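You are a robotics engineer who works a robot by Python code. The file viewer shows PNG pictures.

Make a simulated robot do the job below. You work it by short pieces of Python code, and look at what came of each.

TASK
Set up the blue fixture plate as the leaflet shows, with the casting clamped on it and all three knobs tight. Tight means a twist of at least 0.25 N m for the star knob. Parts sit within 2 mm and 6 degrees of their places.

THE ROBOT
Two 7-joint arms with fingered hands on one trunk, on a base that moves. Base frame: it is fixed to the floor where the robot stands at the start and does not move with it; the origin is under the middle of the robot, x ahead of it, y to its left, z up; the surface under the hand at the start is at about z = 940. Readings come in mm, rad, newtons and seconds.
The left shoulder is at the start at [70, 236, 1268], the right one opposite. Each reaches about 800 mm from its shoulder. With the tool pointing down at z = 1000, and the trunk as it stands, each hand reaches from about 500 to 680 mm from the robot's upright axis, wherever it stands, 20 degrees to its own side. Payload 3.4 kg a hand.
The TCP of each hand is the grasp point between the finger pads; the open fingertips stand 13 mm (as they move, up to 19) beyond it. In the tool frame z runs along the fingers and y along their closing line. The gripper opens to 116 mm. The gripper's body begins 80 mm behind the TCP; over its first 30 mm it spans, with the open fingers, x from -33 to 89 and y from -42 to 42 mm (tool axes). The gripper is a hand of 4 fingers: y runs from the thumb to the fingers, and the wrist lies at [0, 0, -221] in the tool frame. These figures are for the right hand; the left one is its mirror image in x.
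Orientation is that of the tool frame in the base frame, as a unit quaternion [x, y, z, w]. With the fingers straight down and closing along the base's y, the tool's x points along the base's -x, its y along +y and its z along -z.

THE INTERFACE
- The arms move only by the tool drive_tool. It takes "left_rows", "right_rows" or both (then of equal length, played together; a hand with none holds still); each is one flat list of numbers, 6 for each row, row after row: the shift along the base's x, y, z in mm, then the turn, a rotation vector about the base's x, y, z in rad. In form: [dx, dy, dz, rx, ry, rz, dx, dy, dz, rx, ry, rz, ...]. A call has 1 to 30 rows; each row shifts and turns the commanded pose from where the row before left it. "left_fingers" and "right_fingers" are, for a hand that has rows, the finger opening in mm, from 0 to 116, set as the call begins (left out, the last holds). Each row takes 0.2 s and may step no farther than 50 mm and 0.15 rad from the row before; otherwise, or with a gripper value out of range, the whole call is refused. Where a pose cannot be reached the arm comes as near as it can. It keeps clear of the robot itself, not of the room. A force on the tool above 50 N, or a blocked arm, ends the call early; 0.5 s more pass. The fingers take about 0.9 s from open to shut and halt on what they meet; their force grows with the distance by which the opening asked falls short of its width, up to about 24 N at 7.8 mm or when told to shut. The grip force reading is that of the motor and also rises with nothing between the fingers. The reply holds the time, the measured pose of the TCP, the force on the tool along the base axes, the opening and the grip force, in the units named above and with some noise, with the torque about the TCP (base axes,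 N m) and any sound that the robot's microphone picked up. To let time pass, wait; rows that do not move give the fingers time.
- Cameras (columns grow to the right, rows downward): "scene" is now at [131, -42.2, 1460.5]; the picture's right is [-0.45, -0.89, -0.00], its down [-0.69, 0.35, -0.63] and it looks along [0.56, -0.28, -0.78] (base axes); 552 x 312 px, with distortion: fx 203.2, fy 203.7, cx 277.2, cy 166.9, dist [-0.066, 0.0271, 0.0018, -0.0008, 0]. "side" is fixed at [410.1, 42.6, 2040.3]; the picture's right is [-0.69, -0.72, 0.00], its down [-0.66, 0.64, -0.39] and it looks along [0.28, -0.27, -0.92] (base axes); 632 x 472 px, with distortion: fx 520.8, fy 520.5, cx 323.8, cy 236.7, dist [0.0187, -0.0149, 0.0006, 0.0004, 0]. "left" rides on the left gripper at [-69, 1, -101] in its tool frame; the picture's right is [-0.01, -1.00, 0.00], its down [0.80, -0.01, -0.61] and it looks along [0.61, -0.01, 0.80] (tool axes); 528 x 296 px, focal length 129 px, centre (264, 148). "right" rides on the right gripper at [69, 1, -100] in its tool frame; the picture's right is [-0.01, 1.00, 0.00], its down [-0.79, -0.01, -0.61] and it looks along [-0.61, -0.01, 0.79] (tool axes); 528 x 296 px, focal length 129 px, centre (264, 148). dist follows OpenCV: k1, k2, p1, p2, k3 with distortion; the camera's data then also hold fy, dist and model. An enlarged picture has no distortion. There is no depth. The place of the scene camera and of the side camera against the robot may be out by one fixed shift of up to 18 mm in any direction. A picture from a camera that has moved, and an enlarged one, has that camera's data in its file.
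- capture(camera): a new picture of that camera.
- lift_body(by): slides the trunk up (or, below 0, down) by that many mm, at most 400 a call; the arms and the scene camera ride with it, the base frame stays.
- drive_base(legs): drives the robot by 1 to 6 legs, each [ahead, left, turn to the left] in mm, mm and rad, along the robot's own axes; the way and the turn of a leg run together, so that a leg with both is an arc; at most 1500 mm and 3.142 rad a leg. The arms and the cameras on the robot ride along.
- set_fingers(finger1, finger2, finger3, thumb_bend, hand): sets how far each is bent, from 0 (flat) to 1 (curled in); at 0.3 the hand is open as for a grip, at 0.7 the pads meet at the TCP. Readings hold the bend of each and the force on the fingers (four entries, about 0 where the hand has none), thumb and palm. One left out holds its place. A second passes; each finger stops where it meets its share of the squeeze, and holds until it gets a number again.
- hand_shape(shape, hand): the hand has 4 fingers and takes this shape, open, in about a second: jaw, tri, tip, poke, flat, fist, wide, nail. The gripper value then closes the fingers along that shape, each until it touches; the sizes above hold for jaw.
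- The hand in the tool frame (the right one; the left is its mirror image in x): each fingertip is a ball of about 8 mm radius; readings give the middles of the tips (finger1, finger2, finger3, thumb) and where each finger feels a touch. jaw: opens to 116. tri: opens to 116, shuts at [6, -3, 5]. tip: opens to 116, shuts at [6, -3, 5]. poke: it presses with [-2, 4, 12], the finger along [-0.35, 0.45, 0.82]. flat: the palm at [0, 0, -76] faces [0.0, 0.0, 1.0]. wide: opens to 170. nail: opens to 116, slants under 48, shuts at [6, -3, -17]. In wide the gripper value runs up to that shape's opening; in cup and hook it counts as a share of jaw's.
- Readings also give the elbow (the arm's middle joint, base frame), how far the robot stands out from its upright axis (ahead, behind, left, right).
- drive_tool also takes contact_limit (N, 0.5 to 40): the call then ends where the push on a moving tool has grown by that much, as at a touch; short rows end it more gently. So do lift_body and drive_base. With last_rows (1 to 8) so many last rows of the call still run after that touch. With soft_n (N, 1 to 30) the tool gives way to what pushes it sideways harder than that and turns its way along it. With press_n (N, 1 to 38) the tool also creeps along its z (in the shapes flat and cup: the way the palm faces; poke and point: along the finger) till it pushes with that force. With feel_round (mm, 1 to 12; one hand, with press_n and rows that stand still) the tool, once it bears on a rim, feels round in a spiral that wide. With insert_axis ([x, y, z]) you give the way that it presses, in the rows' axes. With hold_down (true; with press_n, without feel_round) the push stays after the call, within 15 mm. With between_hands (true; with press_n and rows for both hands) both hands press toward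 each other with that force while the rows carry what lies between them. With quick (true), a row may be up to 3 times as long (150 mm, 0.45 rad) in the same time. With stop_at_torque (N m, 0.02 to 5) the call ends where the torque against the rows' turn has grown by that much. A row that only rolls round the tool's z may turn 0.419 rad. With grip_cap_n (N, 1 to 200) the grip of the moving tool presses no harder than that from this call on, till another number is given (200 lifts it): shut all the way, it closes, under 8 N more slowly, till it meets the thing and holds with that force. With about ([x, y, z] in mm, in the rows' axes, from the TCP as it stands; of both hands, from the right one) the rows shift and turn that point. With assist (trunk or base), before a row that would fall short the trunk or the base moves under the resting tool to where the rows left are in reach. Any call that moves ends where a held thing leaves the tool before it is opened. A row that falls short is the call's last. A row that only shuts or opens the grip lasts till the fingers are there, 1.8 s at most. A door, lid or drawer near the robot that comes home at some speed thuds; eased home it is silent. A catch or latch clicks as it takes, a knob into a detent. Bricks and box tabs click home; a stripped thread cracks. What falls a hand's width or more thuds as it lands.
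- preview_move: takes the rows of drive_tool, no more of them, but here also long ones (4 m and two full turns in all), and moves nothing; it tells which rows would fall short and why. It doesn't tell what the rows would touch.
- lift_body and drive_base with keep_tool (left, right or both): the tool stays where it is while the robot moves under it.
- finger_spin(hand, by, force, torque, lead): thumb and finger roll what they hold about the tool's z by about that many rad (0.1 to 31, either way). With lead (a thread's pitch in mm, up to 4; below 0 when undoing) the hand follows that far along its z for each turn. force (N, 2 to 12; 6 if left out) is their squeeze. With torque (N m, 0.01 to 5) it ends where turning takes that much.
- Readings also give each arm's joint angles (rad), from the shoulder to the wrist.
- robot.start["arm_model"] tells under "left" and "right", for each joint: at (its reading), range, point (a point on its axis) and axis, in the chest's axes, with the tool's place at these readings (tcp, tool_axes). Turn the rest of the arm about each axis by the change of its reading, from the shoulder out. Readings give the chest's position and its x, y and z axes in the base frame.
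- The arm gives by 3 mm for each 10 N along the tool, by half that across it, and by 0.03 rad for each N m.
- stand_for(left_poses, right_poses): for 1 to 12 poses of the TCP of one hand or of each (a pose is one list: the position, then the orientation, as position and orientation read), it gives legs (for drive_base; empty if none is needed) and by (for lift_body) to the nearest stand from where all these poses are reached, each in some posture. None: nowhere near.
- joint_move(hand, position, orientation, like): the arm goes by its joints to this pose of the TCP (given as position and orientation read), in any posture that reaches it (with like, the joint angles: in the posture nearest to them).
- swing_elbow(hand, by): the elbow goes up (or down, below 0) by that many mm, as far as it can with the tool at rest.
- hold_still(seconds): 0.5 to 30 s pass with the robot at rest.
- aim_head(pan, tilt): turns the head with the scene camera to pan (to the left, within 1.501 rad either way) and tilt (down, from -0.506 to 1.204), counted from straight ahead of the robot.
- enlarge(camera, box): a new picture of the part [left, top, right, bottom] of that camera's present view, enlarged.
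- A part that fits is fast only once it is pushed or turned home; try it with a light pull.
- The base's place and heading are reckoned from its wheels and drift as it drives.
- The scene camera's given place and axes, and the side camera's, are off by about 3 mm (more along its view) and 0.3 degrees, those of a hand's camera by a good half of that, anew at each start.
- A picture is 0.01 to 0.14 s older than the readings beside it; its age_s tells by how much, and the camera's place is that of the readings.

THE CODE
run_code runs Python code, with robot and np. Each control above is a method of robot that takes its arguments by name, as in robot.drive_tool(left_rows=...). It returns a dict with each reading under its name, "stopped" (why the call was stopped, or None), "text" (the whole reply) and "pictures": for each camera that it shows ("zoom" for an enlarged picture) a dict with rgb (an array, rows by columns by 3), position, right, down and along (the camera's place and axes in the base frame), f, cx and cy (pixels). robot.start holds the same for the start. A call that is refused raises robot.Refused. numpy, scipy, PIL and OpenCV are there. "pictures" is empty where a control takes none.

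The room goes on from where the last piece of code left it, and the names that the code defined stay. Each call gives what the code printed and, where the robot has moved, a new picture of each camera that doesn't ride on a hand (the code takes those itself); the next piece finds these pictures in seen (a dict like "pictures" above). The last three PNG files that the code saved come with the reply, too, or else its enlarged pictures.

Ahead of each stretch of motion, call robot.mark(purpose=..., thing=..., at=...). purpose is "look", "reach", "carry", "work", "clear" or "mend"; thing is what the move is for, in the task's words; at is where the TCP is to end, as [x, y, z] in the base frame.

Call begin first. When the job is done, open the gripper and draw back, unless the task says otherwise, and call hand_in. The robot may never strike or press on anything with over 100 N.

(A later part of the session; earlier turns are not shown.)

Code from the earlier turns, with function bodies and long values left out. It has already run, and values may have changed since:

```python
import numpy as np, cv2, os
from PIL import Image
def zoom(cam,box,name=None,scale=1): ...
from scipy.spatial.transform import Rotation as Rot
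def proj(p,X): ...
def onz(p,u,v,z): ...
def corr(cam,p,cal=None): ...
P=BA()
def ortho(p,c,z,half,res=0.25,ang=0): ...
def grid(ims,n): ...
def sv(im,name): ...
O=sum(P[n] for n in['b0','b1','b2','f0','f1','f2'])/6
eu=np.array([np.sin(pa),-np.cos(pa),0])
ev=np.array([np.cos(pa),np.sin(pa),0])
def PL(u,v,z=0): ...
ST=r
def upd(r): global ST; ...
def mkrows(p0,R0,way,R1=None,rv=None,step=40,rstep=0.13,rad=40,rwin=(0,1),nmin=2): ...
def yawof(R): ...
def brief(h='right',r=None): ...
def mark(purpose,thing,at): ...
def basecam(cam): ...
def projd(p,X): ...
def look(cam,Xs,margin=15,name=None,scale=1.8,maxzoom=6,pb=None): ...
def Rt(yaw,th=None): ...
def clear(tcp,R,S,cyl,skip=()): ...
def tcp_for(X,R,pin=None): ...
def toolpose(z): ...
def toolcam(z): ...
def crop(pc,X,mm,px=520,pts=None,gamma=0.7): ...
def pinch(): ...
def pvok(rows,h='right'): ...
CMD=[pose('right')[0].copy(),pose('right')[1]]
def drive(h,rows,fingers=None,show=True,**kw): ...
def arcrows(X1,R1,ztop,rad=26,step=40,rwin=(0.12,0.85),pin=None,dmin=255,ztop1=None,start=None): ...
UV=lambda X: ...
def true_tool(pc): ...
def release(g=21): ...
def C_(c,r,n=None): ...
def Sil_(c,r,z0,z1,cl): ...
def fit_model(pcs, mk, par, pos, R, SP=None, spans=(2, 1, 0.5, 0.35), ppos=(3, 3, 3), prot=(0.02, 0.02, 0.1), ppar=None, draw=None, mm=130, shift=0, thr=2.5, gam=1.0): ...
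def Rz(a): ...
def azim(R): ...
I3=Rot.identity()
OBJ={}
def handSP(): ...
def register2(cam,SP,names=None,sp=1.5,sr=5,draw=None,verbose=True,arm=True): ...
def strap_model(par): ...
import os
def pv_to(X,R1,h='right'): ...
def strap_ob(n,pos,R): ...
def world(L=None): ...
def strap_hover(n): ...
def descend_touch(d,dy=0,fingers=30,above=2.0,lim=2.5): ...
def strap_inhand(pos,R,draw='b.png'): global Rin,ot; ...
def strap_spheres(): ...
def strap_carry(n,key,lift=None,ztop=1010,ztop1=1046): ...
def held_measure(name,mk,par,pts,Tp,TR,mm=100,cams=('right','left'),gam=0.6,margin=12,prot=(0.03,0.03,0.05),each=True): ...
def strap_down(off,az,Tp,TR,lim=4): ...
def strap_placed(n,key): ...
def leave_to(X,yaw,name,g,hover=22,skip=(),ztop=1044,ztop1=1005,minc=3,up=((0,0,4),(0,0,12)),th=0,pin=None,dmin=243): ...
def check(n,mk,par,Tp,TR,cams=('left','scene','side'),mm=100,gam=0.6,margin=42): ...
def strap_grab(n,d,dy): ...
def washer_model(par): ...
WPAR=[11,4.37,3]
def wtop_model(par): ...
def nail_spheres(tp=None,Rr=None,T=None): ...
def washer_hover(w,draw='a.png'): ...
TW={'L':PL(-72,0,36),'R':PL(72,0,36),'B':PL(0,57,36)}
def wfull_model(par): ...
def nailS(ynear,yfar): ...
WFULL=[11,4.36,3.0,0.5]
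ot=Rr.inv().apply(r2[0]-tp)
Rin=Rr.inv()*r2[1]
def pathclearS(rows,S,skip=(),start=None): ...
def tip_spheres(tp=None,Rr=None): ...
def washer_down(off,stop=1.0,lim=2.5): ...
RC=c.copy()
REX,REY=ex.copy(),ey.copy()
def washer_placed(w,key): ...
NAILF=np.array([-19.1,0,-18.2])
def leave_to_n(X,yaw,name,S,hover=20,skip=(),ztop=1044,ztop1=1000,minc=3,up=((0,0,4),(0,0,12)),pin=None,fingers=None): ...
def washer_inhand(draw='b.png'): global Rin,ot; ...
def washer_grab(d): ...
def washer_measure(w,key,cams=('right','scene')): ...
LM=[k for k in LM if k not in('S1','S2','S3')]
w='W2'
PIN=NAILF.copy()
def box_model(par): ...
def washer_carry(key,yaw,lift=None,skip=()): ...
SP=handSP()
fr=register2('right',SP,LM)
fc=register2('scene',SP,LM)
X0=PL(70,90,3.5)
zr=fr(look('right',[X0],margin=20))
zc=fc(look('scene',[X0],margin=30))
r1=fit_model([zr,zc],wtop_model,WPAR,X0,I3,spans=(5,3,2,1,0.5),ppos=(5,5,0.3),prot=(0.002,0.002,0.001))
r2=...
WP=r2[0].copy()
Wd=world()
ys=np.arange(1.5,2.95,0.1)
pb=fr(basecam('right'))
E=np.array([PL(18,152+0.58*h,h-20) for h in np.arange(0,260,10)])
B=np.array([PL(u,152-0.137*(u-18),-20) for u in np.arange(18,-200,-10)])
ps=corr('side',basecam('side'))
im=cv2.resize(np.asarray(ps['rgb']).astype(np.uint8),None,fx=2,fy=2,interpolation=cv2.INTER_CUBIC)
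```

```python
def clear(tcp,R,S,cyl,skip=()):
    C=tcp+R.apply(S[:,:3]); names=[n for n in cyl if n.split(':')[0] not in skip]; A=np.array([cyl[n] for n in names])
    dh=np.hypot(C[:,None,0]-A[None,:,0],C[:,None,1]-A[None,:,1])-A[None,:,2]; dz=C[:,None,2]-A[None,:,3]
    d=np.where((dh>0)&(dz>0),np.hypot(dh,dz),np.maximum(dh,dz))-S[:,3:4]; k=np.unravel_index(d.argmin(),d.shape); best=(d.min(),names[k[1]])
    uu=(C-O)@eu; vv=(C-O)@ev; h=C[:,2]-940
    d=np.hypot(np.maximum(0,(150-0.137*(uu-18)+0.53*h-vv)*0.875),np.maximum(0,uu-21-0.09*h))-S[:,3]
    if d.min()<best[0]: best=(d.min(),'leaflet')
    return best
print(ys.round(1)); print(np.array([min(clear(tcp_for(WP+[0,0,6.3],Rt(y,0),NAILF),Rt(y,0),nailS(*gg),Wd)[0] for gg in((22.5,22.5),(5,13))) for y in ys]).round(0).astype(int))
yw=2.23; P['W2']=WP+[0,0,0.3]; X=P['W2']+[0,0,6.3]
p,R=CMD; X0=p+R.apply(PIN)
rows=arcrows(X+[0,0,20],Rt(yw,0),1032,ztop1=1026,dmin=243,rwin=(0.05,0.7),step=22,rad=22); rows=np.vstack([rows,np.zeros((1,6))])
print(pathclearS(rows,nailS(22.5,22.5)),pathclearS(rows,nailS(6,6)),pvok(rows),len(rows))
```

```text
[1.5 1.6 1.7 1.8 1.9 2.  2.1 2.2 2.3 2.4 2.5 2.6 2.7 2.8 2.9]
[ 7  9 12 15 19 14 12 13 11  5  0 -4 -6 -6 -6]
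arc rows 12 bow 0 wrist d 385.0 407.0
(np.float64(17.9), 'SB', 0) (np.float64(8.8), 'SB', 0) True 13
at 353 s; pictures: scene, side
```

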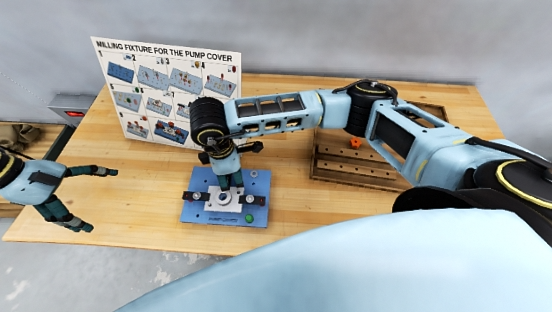

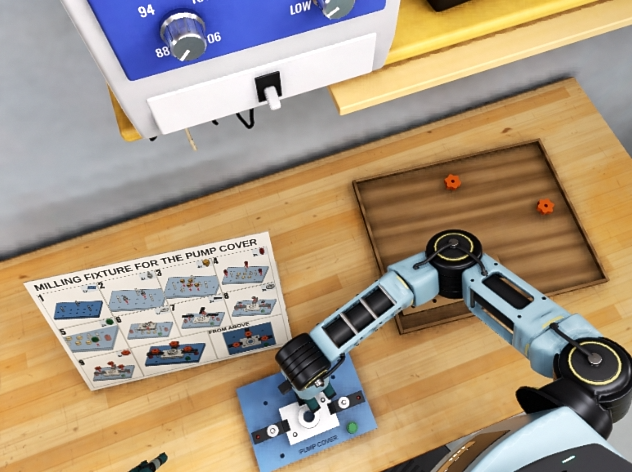

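```python
mark('mend','washer',tcp_for(X,Rt(yw,0))); drive('right',rows,fingers=28)
def washer_hover2(X0,cams=('right','scene')):
    SP=handSP(); pcs=[register2(c_,SP,LM)(look(c_,[X0],margin=16)) for c_ in cams]
    z=look('right',[X0],margin=16); pc=corr('right',z); tp,Rr=toolpose(z); SPn=nail_spheres(tp,Rr); Xp=tp+Rr.apply(PIN)
    r1=fit_model([pc],wtop_model,WPAR,X0,I3,SP=SPn,spans=(3,2,1,0.5,0.3),ppos=(3,3,0.02),prot=(0.002,0.002,0.001))
    r2=fit_model([pc],wfull_model,WFULL,r1[0],I3,SP=SPn,spans=(0.5,0.3,0.25,0.2),ppos=(1,1,1),prot=(0.002,0.002,0.001),draw='b.png',mm=34)
    tp2,Rr2=true_tool(pcs[0]); print('by registration',X0+[0,0,6.3]-(tp2+Rr2.apply(PIN)))
    d=r2[0]+[0,0,6.3]-Xp; print(r2[0],r2[3:5],'delta',d,'tool z',Rr.apply([0,0,1])*1000); return d
d=washer_hover2(P['W2'],cams=('right',)); print(ST['right_fingertips'])
```

```text
>> right joints allow a turn about the tool's z of: [2.793, -3.665]
t=355.6 right p=[540.  -97.8 970.1] yaw=2.230 tilt=[-2.71  3.56] F=[-0.2, -1.1, 0.1] T=[0.01, -0.03, 0.02] gap=28.1 grip=0.1 ff=[0.0, 0.0, 0.0, 0.1, 0.0, 0.0] stop=None
   meas-cmd [ 0.58 -0.42 -1.42] [3.56 2.71 0.4 ]
right reg2 [('BR', 21), ('R2', 17), ('eR2', 15), ('eB3', 34), ('eB2', 37)] [ 0.25 -1.32 -0.35  0.69 -0.54 -0.43] med px 0.12
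by registration [ -0.74   0.51 -19.51]
[527.32 -81.01 963.84] (0.21942931851012906, [216]) delta [ -0.81   0.54 -19.42] tool z [   -1.59     2.44 -1000.  ]
[[19.0, 22.2, -17.6], [-18.2, 22.3, -16.8], [-18.6, -22.1, -17.4], [18.1, -22.0, -17.2]]
at 356 s; pictures: scene, side, b.png
```

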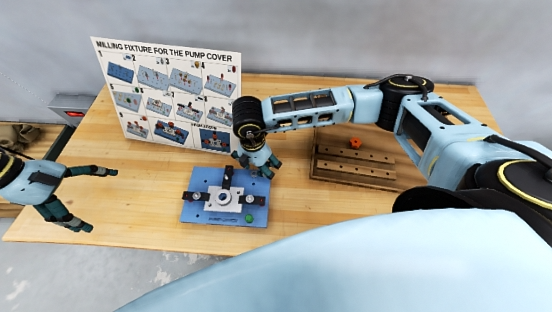

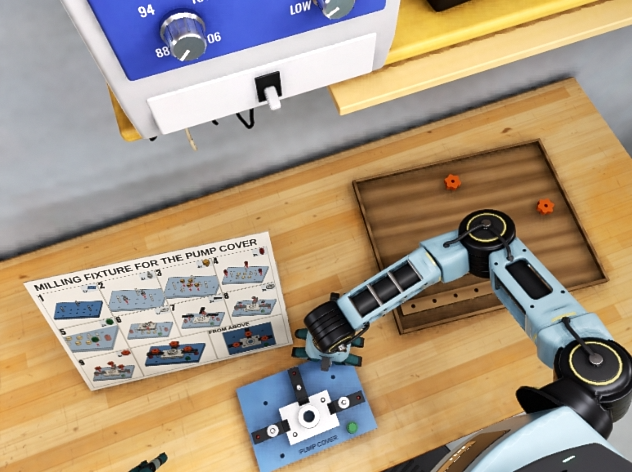

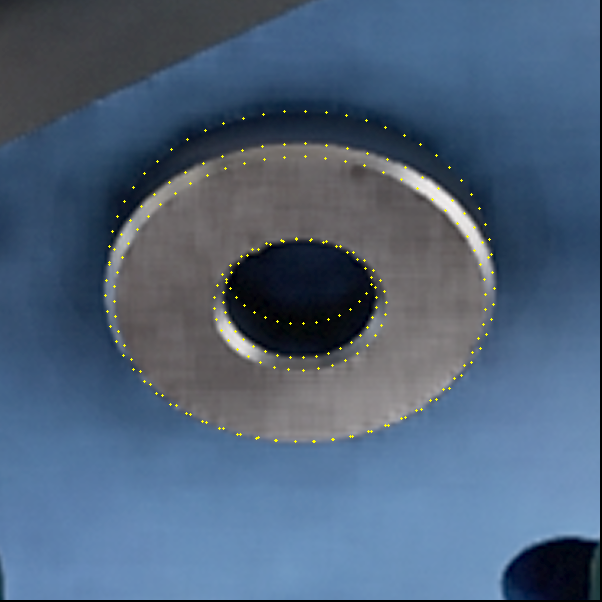

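```python
dd=d*[0.8,0.8,1]+[0,0,1.2]; drive('right',mkrows(np.zeros(3),Rot.identity(),[dd*[1,1,0.45],dd],step=8,rad=6),show=False)
drive('right',np.zeros((3,6)),press_n=4); print(ST.get('right_touch'))
res=washer_inhand('a.png')
if abs(ot[0]-PIN[0])<1.8 and abs(ot[1])<3:
    drive('right',np.zeros((9,6)),fingers=0,grip_cap_n=7.5,press_n=5); print(ST.get('right_touch'),ST['right_fingertips'])
    res=washer_inhand()
```

```text
>> right joints allow a turn about the tool's z of: [2.793, -3.665]
   meas-cmd [-0.47 -0.66  0.  ] [4.47 0.04 2.19]
  >> right joints allow a turn about the tool's z of: [2.793, -3.665]
t=357.5 right p=[539.  -97.9 951.3] yaw=2.232 tilt=[-1.84  5.35] F=[0.9, -1.0, 3.6] T=[0.03, 0.1, 0.0] gap=28.2 grip=0.1 ff=[0.1, 2.4, 1.5, 0.0, 0.0, 0.0] stop=None
   (resync)
[None, [-17.4, 19.9, -9.2], [-17.4, -21.1, -9.1], None]
washer [527.93 -81.11 963.36] axis [  -0.93    0.83 1000.  ] in tool [-19.55  -0.23 -11.95] (0.154112521507996, [213])
  >> right joints allow a turn about the tool's z of: [2.793, -3.665]
t=360.9 right p=[539.1 -97.7 951.3] yaw=2.232 tilt=[-0.96  7.15] F=[-0.2, -0.1, 5.3] T=[0.04, 0.09, 0.01] gap=2.9 grip=7.3 ff=[0.0, 7.6, 6.6, 0.0, 0.0, 0.0] stop=None
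   (resync)
[None, [-19.0, 11.0, -12.2], [-18.8, -10.9, -11.7], None] [[18.8, 7.3, -17.7], [-18.9, 14.0, -19.2], [-19.1, -15.0, -19.1], [18.9, -5.6, -17.7]]
washer [527.75 -81.15 963.3 ] axis [  -1.28    0.07 1000.  ] in tool [-19.55   0.23 -11.91] (0.16257057277313577, [167])
at 361 s; pictures: scene, side, a.png, b.png
```

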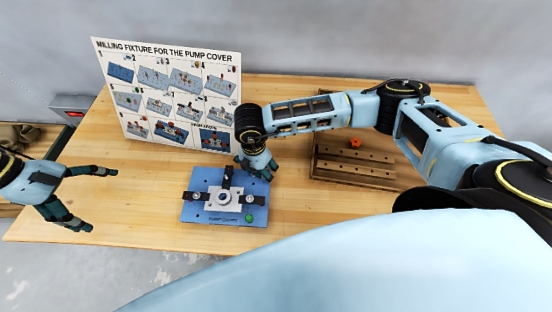

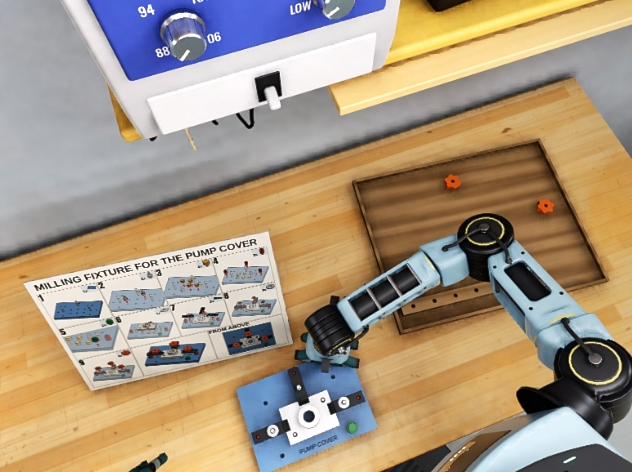

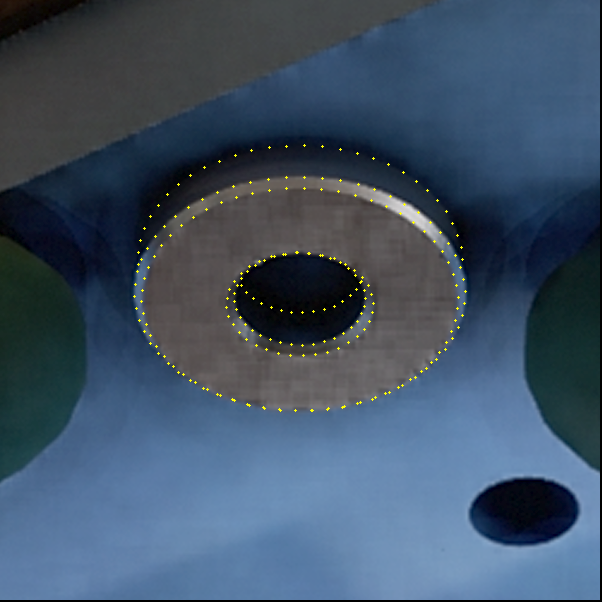

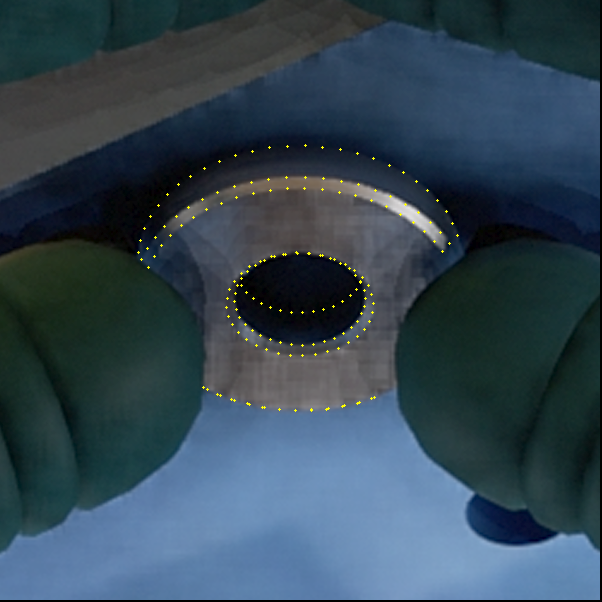

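```python
drive('right',np.zeros((3,6)),grip_cap_n=10,press_n=4); print(ST.get('right_touch'),ST['right_fingertips'])
res=washer_inhand()
def ballgap():
    z=look('right',[pinch()],margin=18); pb=toolcam(z); ys=np.arange(-12,12,0.05); out=[]
    for zz in(-19,-18,-17):
        uv=(proj(pb,np.stack([PIN[0]+0*ys,ys,zz+0*ys],-1))-0.5).astype(np.float32); v=cv2.remap(np.asarray(pb['rgb']).astype(np.float32),uv[None,:,0],uv[None,:,1],cv2.INTER_LINEAR)[0]
        g=np.abs(np.gradient(cv2.GaussianBlur(v[None,:,0]+v[None,:,2],(0,0),2)[0])); l=(ys<-4.9)&(ys>-9); r_=(ys>4.9)&(ys<9); out.append((ys[l][g[l].argmax()].round(2),ys[r_][g[r_].argmax()].round(2)))
    return out
print(ballgap())
```

```text
>> right joints allow a turn about the tool's z of: [2.793, -3.665]
t=361.7 right p=[539.  -97.7 951.8] yaw=2.232 tilt=[-0.96  7.15] F=[0.8, 0.5, 5.3] T=[0.08, 0.08, 0.01] gap=2.7 grip=10.4 ff=[0.0, 9.1, 9.8, 0.1, 0.1, 0.1] stop=None
   (resync)
[None, [-19.3, 11.4, -11.3], [-19.0, -11.0, -11.8], None] [[19.1, 6.3, -18.6], [-18.9, 14.0, -19.2], [-19.1, -15.0, -19.1], [18.6, -4.7, -18.9]]
washer [527.48 -80.27 963.8 ] axis [   0.95   -2.62 1000.  ] in tool [-19.56   0.22 -11.39] (0.15802492692527031, [170])
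[(np.float64(-5.8), np.float64(6.25)), (np.float64(-5.7), np.float64(6.2)), (np.float64(-5.75), np.float64(6.2))]
at 362 s; pictures: scene, side, b.png
```

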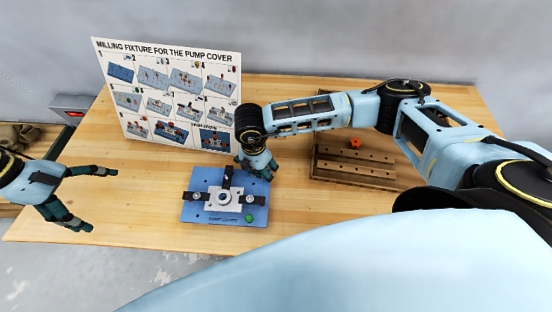

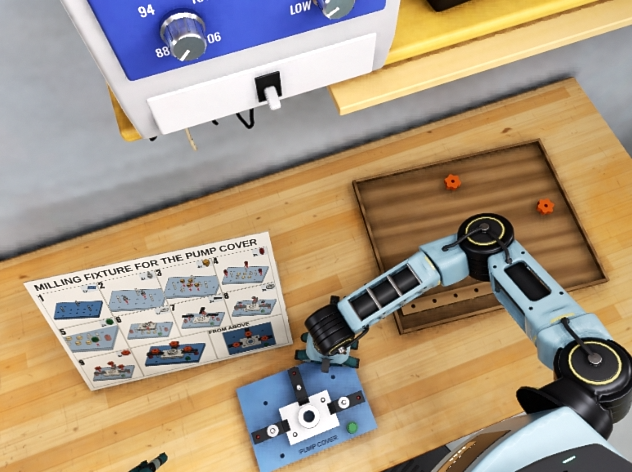

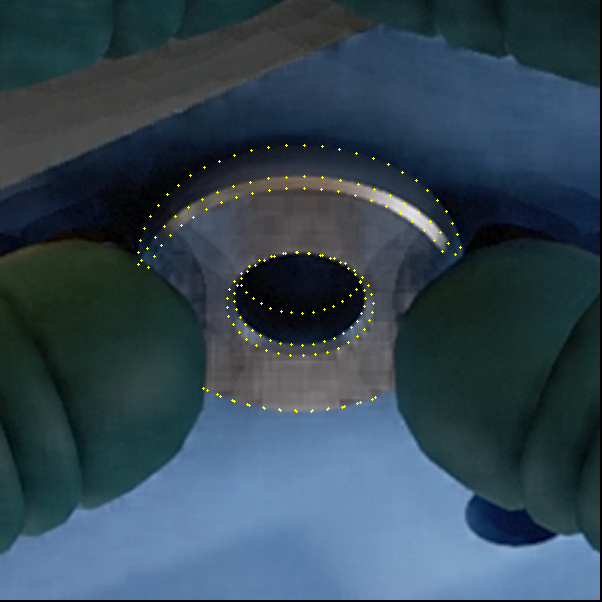

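```python
ot=ot+[0,0,0.6]; R1=Rt(2.0,0); p,R=CMD; lift=np.array([[0,0,4,0,0,0],[0,0,9,0,0,0]],float); st=(p+lift[:,:3].sum(0),R)
rows=arcrows(TW['B']+[0,0,24.5],R1,1024,ztop1=1026,start=st,dmin=243,pin=ot,rwin=(0.1,0.85),step=30,rad=22)
rows=np.vstack([rows,np.zeros((1,6))]); S=np.vstack([nailS(5,13),[np.r_[ot+[dx,0,1.5],2] for dx in(-9,0,9)]])
c=pathclearS(rows,S,(),st); rows=np.vstack([lift,rows]); ok=pvok(rows); print('clear',c,ok,len(rows)); assert ok and c[0]>3
mark('carry','washer',tcp_for(TW['B'],R1,ot)); r=drive('right',rows,grip_cap_n=9); print(ST.get('right_touch'))
res=washer_measure(w,'B',cams=('right','left','scene'))
```

```text
arc rows 6 bow 0 wrist d 382.0 417.0
clear (np.float64(6.6), 'SB', 5) True 9
  >> right joints allow a turn about the tool's z of: [2.269, -4.014]
t=363.9 right p=[ 534.7  -23.9 1009.2] yaw=1.998 tilt=[ -6.49 -10.09] F=[-0.7, -0.1, -0.6] T=[-0.02, -0.04, 0.02] gap=2.3 grip=8.7 ff=[0.0, 5.7, 5.7, 0.0, 0.0, 0.0] stop=None
   meas-cmd [ 0.01 -0.77 -1.11] [-10.1    6.48  -1.68]
[None, [-19.4, 10.5, -10.1], [-18.8, -10.6, -9.4], None]
right reg2 [('BL', 19), ('BR', 40), ('R2', 46), ('R3', 51), ('SR', 25), ('eR1', 21), ('eR2', 41), ('eB3', 40), ('eB2', 40)] [-0.61 -0.79  0.98  0.42 -1.77 -0.66] med px 0.16
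left reg2 [('BL', 40), ('FL', 40), ('PA', 47), ('R1', 69), ('R2', 62), ('G', 143), ('SB', 38), ('eF1', 40), ('eF2', 40), ('eF3', 40), ('eR1', 18), ('eR2', 27), ('eB2', 29), ('eL2', 42), ('eL1', 41), ('tSL', 30), ('tSR', 26), ('tSB', 15)] [-0.26  0.15 -1.25 -2.48 -1.13 -0.84] med px 0.23
scene reg2 [('BL', 40), ('BR', 40), ('FL', 40), ('PA', 21), ('PB', 20), ('R1', 41), ('R3', 36), ('G', 157), ('eF1', 40), ('eF2', 40), ('eF3', 40), ('eR1', 41), ('eR2', 42), ('eB3', 30), ('eL2', 40), ('eL1', 30), ('tSL', 27), ('tSR', 28)] [-1.17 -0.18 -0.79 -0.53 -2.07  1.18] med px 0.22
by tool [ 0.02 -0.41 23.37]
off [-0.15 -0.61 23.33] axis [-25.35   9.89] (0.15033434215597302, [177])
off [-0.1  -0.71 23.44] axis [-22.82  12.12] (0.23075399432090907, [175, 128, 47])
at 364 s; pictures: scene, side, a.png, c.png
```

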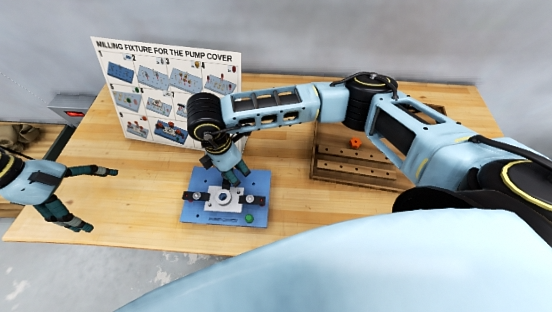

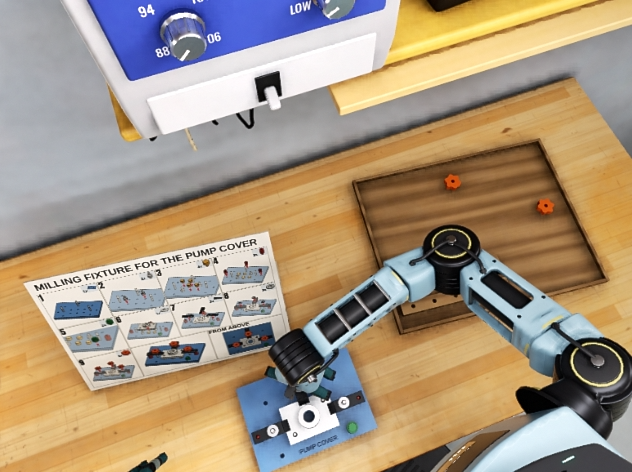

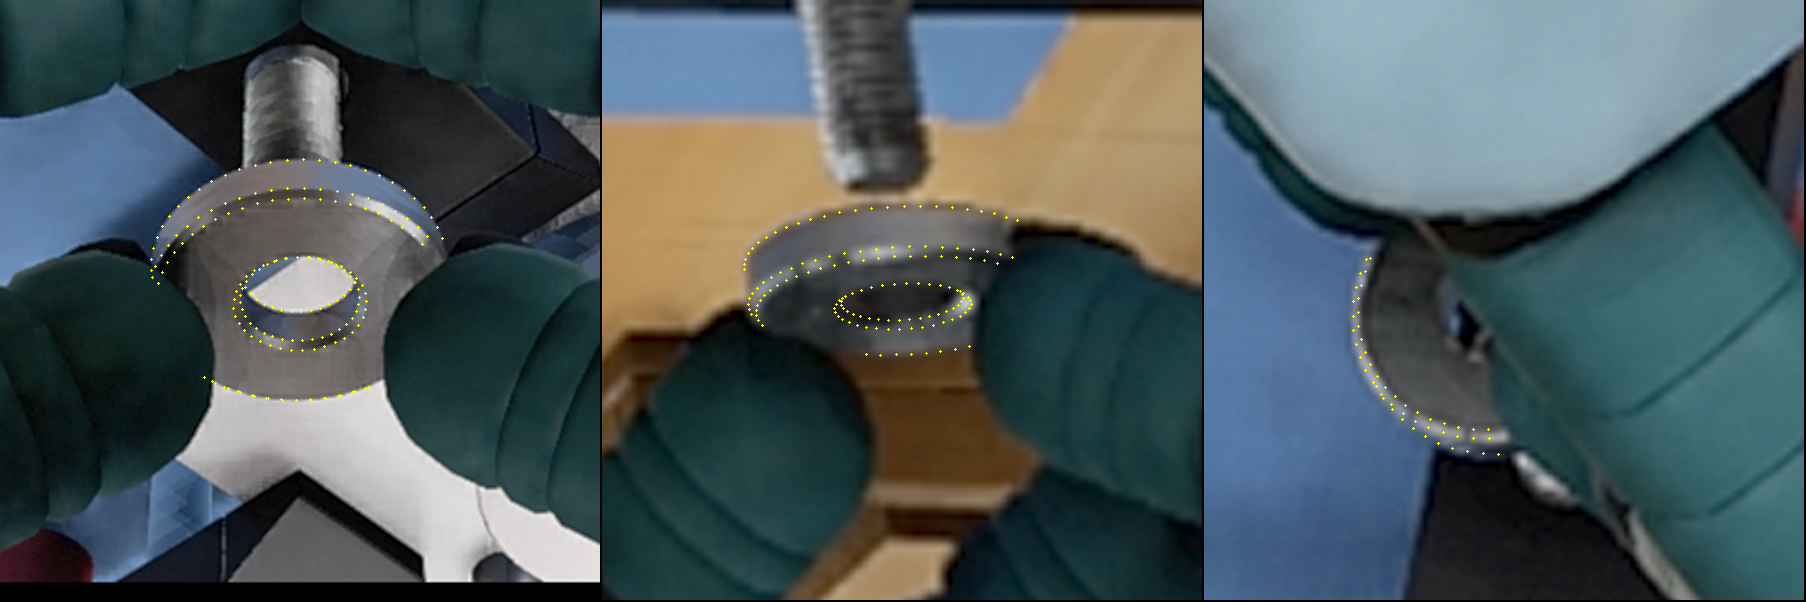

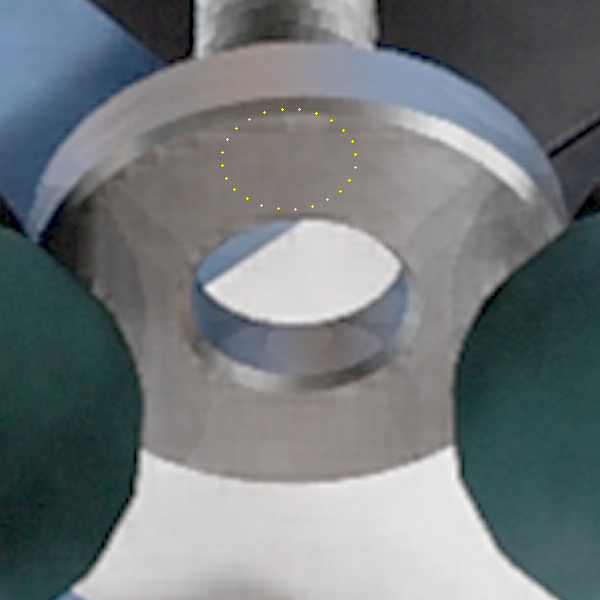

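```python
r=washer_down([-0.1,-0.5,23.4],stop=2.5,lim=4)
```

```text
>> right joints allow a turn about the tool's z of: [2.269, -4.014]
t=366.1 right p=[535.1 -22.1 988.4] yaw=1.998 tilt=[-4.33 -6.73] F=[0.3, -0.5, -0.1] T=[0.0, 0.01, 0.0] gap=2.3 grip=8.6 ff=[0.0, 5.8, 5.8, 0.0, 0.1, 0.1] stop=None
   meas-cmd [ 0.31  0.53 -1.01] [-6.73  4.32 -1.68]
moved [  0.4   1.8 -20.8] asked [  0.1   0.5 -20.9] [None, [-19.5, 11.1, -10.3], [-19.2, -10.7, -10.4], None]
at 366 s; pictures: scene, side, a.png
```

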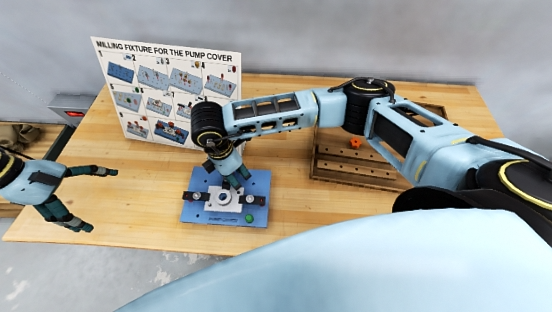

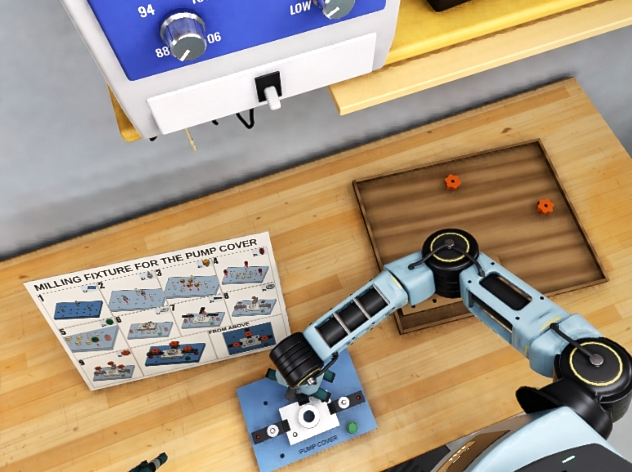

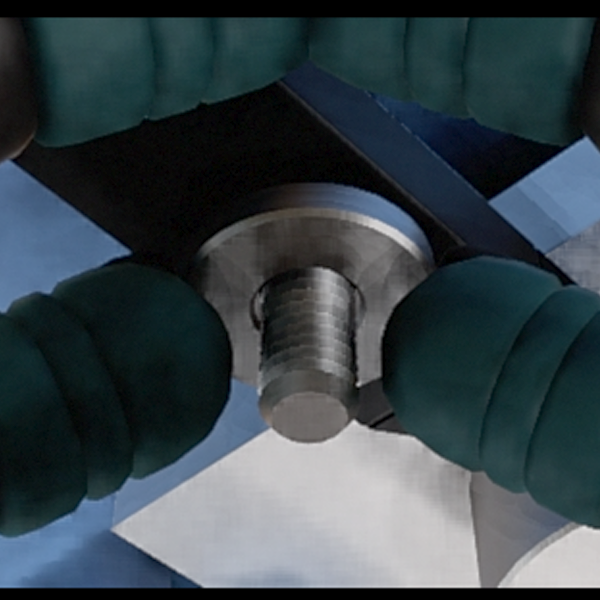

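```python
release(28); washer_placed(w,'B'); wprev=w
def knob_model(par):
    r0,a,a2,t,rh,hh,ri=par
    rad=lambda th:r0+a*np.cos(6*th)+a2*np.cos(12*th)
    def edges(cl):
        th=np.linspace(0,2*np.pi,144,endpoint=False); r=rad(th); xy=np.stack([r*np.cos(th),r*np.sin(th)],1); tn=np.roll(xy,-1,0)-np.roll(xy,1,0); tn/=np.linalg.norm(tn,axis=1)[:,None]
        E=[np.c_[xy,np.full(144,z),tn,np.zeros(144)] for z in(0,-t)]
        return np.vstack(E+[C_([0,0,0],ri,30),C_([0,0,-hh],rh,50),Sil_([0,0],rh,-hh,-hh+5.4,cl)])
    def inside(Q,m=0.12):
        rr=np.hypot(Q[:,0],Q[:,1]); th=np.arctan2(Q[:,1],Q[:,0])
        return (((rr<rad(th)-m)&(Q[:,2]<-m)&(Q[:,2]>-t+m))|((rr<rh-m)&(Q[:,2]<-m)&(Q[:,2]>-hh+m)))&(rr>ri+m)
    return edges,inside
def lobe_angle(pc,X):
    im=ortho(pc,X,X[2],24,0.2).astype(np.float32); top=im[120,120+45]; m=np.linalg.norm(im-np.median(np.array([im[120+dy,120+dx] for dy,dx in((45,0),(-45,0),(0,45),(0,-45))]),0),axis=2)<25
    yy,xx=np.mgrid[:240,:240]; bx=-(yy-119.5)*.2; by=-(xx-119.5)*.2; rr=np.hypot(bx,by); k=m&(rr>14)&(rr<19.5)
    return np.angle(np.exp(6j*np.arctan2(by,bx))[k].sum())/6
KN={}; ims=[]
for n in('K1','K2','K3'):
    pcs=[corr(c_,look(c_,[P[n]],margin=30)) for c_ in(('scene','left') if n=='K1' else ('side','left') if n=='K3' else ('side',))]
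    a0=lobe_angle(pcs[0],P[n])
    res=fit_model(pcs,knob_model,[16.7,2.3,0,12,9,19,4],P[n],Rz(a0),spans=(2.5,1.5,1,0.6,0.4),ppos=(2,2,0.05),prot=(0.002,0.002,0.1),ppar=[1,1,0.3,2,2,0.5,0.5],shift=4,draw='t.png',mm=60)
    print(n,a0,res[0],azim(res[1]),res[2],res[3:]); KN[n]=(res[0],res[1]); ims.append(cv2.resize(np.asarray(Image.open('t.png')),None,fx=0.7,fy=0.7))
sv(grid(ims,2),'a.png'); os.remove('t.png')
```

```text
  >> right joints allow a turn about the tool's z of: [2.269, -4.014]
t=367.2 right p=[535.1 -22.1 988.3] yaw=1.998 tilt=[-4.33 -6.73] F=[0.2, 1.5, -0.1] T=[-0.01, -0.02, 0.01] gap=27.6 grip=0.1 ff=[0.1, 0.0, 0.1, 0.0, 0.0, 0.0] stop=None
   meas-cmd [ 0.31  0.53 -1.11] [-6.73  4.32 -1.68]
None
K1 -0.07262561749533065 [ 522.93 -427.9   964.95] -0.07371118681384937 [16.99  2.09  0.01 11.95  8.69 20.1   4.25] (0.10660610238138028, [236, 122], array([1.22, 0.28]))
K2 -0.4925474746297786 [ 623.21 -590.64  964.92] -0.49321297874298514 [17.01  2.1   0.01 11.95  9.   19.    4.29] (0.040860163546479644, [242], array([], dtype=float64))
K3 -0.09659628997625758 [ 432.06 -696.67  964.9 ] -0.09870727644278629 [17.01  2.1  -0.01 11.96 10.04 19.8   4.29] (0.10187236619588823, [250, 100], array([-0.17,  1.3 ]))
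at 367 s; pictures: scene, side, a.png
```

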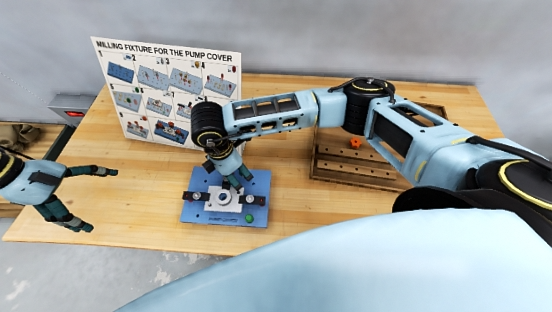

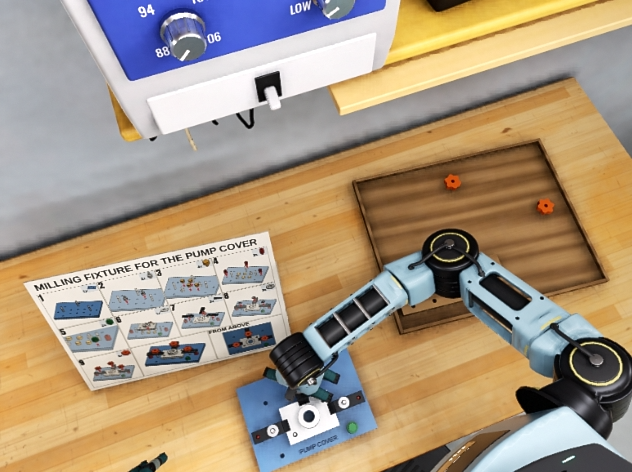

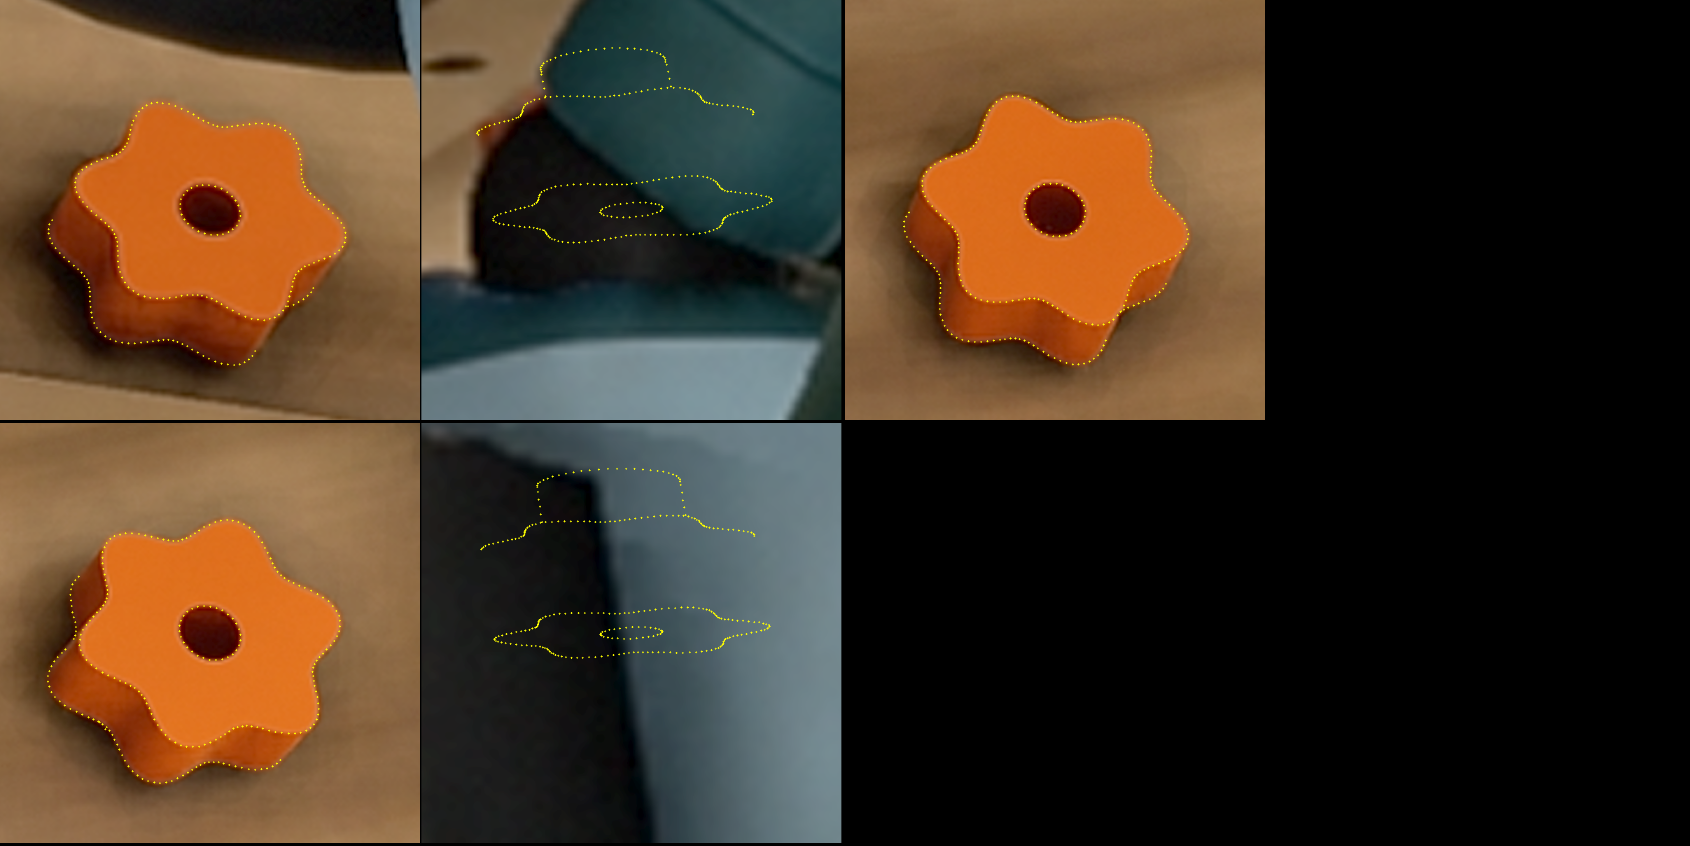

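```python
KPAR=[17,2.1,0,12,9,19,4.28]
PIN=np.array([-0.15,0,4.5]); PAIR='near'; n='K1'; CUR=n
X=KN[n][0]+[0,0,-3.6]
leave_to_n(X,4.15,'star knob',nailS(22,22),hover=36,skip=(n,),ztop=1022,ztop1=1000)
r=upd(robot.hand_shape(shape='tip',hand='right')); brief()
check(wprev,wfull_model,WFULL,TW['B'],I3,mm=44,gam=1.0,margin=20)
def knob_hover(n,gh=3.6,draw='b.png'):
    pos,R=KN[n]; z=look('right',[pos],margin=28); pc=corr('right',z); tp,Rr=toolpose(z)
    res=fit_model([pc],knob_model,KPAR,pos+[0.5,0.5,0],R,SP=tip_spheres(tp,Rr),spans=(3,2,1,0.6,0.4),ppos=(3,3,1.5),prot=(0.004,0.004,0.05),draw=draw,mm=60)
    d=res[0]-[0,0,gh]-(tp+Rr.apply(PIN)); dy=(azim(res[1])-yawof(Rr)+np.pi/6)%(np.pi/3)-np.pi/6
    print(n,'off map',res[0]-pos,'daz',azim(res[1])-azim(R),res[3:5],'delta',d,'dyaw',dy,'tool z',Rr.apply([0,0,1])*1000); return d,dy,res
d,dy,res=knob_hover(n)
pc=corr('right',look('right',[KN[n][0]+25*REY],margin=45)); e_=np.array([RC+a*REX-12.8*REY for a in np.arange(-70,20,3)])+(res[0]-KN[n][0])
sv(crop(pc,KN[n][0],110,px=700,pts=e_),'c.png')
```

```text
arc rows 24 bow 0 wrist d 323.0 417.0
clear (np.float64(16.1), 'SB', 0) True 27
  >> right joints allow a turn about the tool's z of: [4.887, -0.873]
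t=373.6 right p=[ 523.  -428.8 1000.9] yaw=-2.140 tilt=[0.79 2.72] F=[0.0, -0.3, 0.3] T=[0.02, -0.03, 0.03] gap=27.6 grip=0.1 ff=[0.0, 0.1, 0.1, 0.1, 0.1, 0.0] stop=None
   meas-cmd [-0.01 -1.02 -0.95] [ 2.72 -0.79 -6.84]
t=374.5 right p=[ 523.  -428.8 1000.9] yaw=-2.140 tilt=[0.79 2.72] F=[0.2, -0.5, 0.6] T=[-0.01, 0.0, -0.01] gap=113.8 grip=0.0 ff=[0.1, 0.1, 0.0, 0.1, 0.0, 0.1] stop=None
W2 off [0.09 0.54 0.68] az -0.026283418775563838 axis [-20.67  -5.58] (0.3460435222071355, [119, 140, 158])
K1 off map [-0.6   0.28  0.27] daz 5.281697234070515e-05 (0.15475351297902007, [233]) delta [ -0.05  -0.67 -34.7 ] dyaw -0.026946120395644813 tool z [    0.47     3.02 -1000.  ]
at 375 s; pictures: scene, side, a.png, b.png, c.png
```

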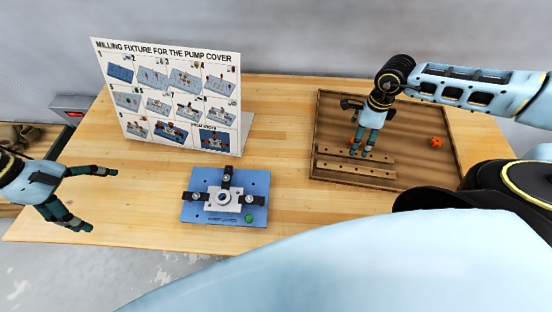

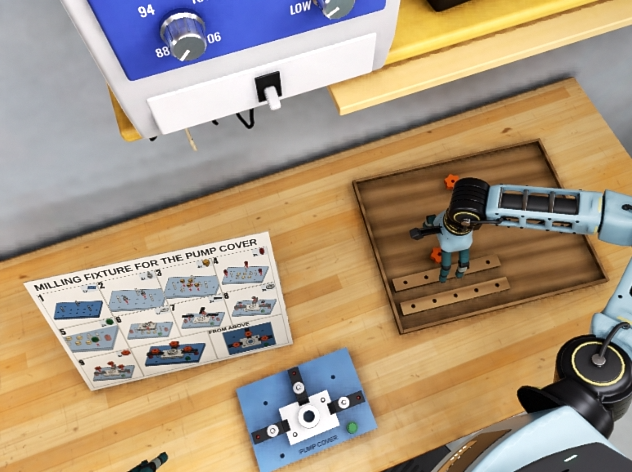

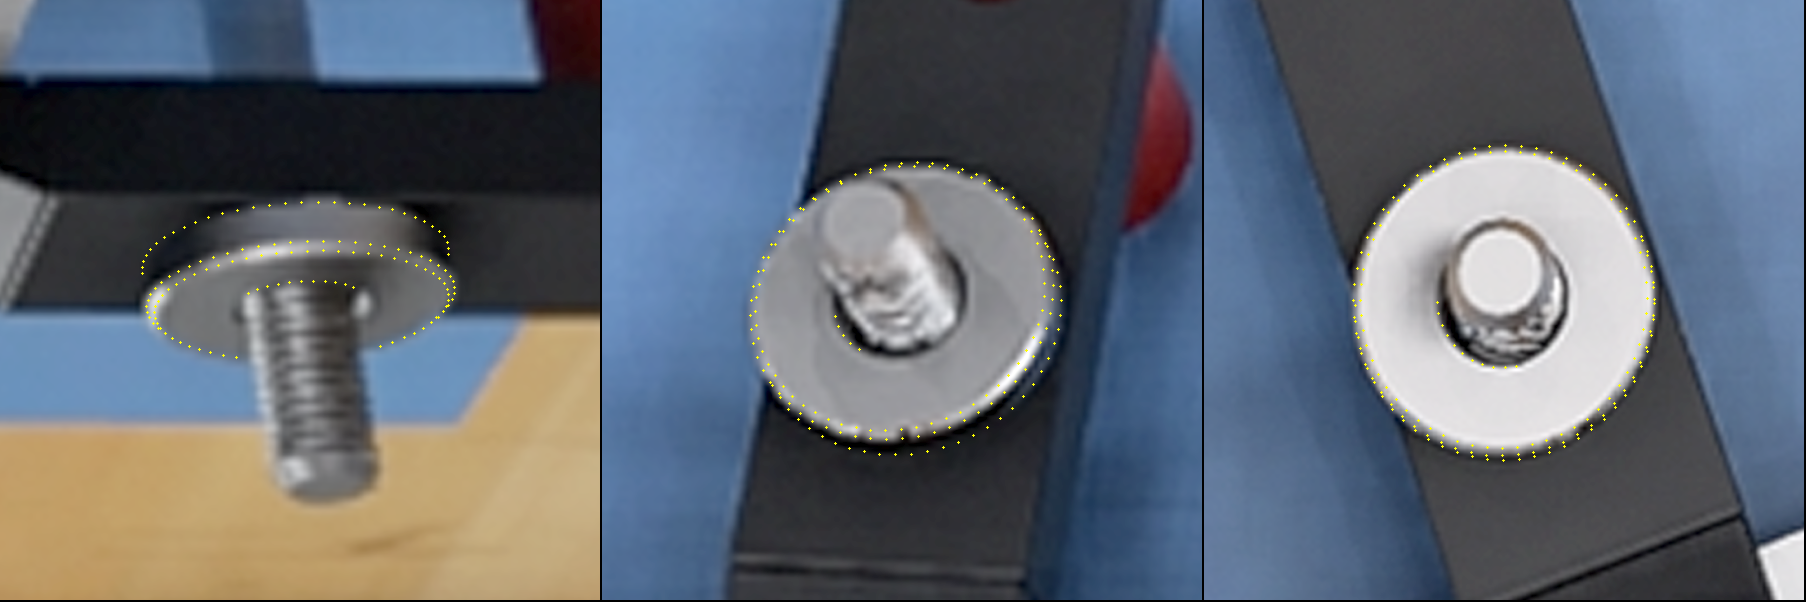

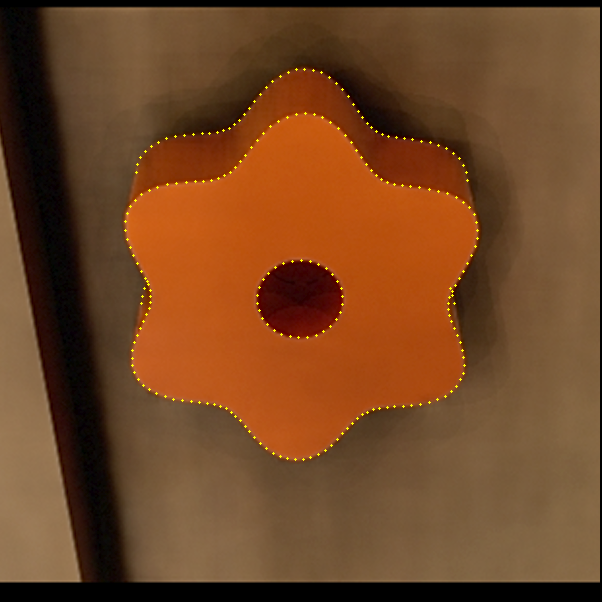

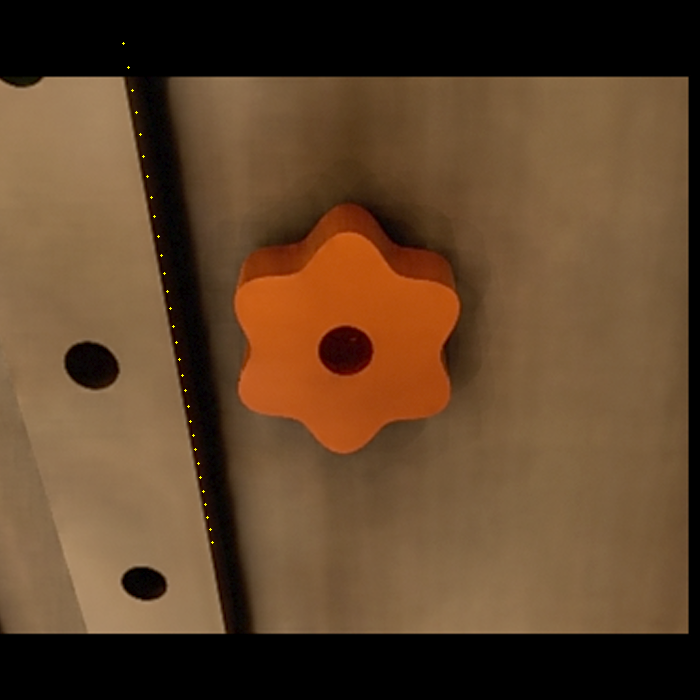

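```python
def knob_inhand(pos,R,draw='b.png'):
    global ot,Rin
    z=look('right',[pos],margin=28); pc=corr('right',z); tp,Rr=toolpose(z)
    res=fit_model([pc],knob_model,KPAR,pos,R,SP=tip_spheres(tp,Rr),spans=(3,2,1,0.6,0.4),ppos=(3,3,1.5),prot=(0.03,0.03,0.15),draw=draw,mm=60)
    ot=Rr.inv().apply(res[0]-tp); Rin=Rr.inv()*res[1]
    print('knob',res[0],'az-yaw',(azim(res[1])-yawof(Rr)+np.pi/6)%(np.pi/3)-np.pi/6,'axis',res[1].apply([0,0,1])*1000,'in tool',ot,res[3:5]); return res
dd=d-0.6*REY
rows=np.array([[dd[0]*.3,dd[1]*.3,-2,0,0,0],[dd[0]*.4,dd[1]*.4,-4,0,0,0],[dd[0]*.3,dd[1]*.3,-5,0,0,0],[0,0,-5,0,0,0],[0,0,-5,0,0,0],[0,0,-4,0,0,0],[0,0,-4,0,0,0],[0,0,dd[2]+31,0,0,0],[0,0,-2,0,0,0]])
drive('right',rows,fingers=23.5,grip_cap_n=12,contact_limit=4); print(ST.get('right_touch'),ST['right_fingertips'])
res=knob_inhand(*KN[n],draw='a.png')
if not ST['stopped']:
    drive('right',np.zeros((1,6)),fingers=0,grip_cap_n=12,show=False); drive('right',np.zeros((2,6))); print(ST.get('right_touch'),ST['right_fingertips'])
    res=knob_inhand(res[0],res[1])
```

```text
>> right joints allow a turn about the tool's z of: [4.887, -0.873]
t=377.0 right p=[ 523.1 -428.8  966.4] yaw=-2.140 tilt=[0.79 2.72] F=[0.0, -0.3, 0.1] T=[0.0, 0.02, -0.01] gap=23.4 grip=0.0 ff=[0.1, 0.0, 0.4, 0.1, 0.0, 0.0] stop=None
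   meas-cmd [-0.38 -0.05 -0.75] [ 2.72 -0.79 -6.84]
[None, None, [-18.8, -27.6, 6.1], None] [[18.4, 20.5, 5.7], [-19.4, 19.9, 5.0], [-19.1, -20.3, 5.6], [19.3, -19.4, 4.9]]
knob [ 523.8  -428.72  966.19] az-yaw -0.016036389002454965 axis [  -0.24   -0.68 1000.  ] in tool [0.07 0.55 0.73] (0.13182563971008668, [213])
  >> right joints allow a turn about the tool's z of: [4.887, -0.873]
   meas-cmd [-0.58 -0.05 -0.85] [ 2.72 -0.79 -6.84]
  >> right joints allow a turn about the tool's z of: [4.887, -0.873]
t=378.5 right p=[ 522.9 -428.8  966.4] yaw=-2.140 tilt=[0.79 2.72] F=[0.2, 0.0, -0.3] T=[-0.03, 0.01, 0.01] gap=14.4 grip=11.9 ff=[14.0, 8.6, 13.1, 0.0, 7.5, 0.1] stop=None
   meas-cmd [-0.58 -0.05 -0.75] [ 2.72 -0.79 -6.84]
[[14.9, 9.8, 4.3], [-14.9, 8.5, 5.1], [-14.8, -10.1, 4.1], [16.1, -10.5, 5.1]] [[18.6, 12.7, 4.0], [-18.7, 10.2, 2.7], [-18.9, -13.9, 3.9], [19.0, -10.6, 2.9]]
knob [ 522.81 -427.98  967.58] az-yaw 0.055851205200515674 axis [-12.81  -1.9  999.92] in tool [ 0.26 -0.5  -0.67] (0.15393682668801278, [126])
at 379 s; pictures: scene, side, a.png, b.png
```

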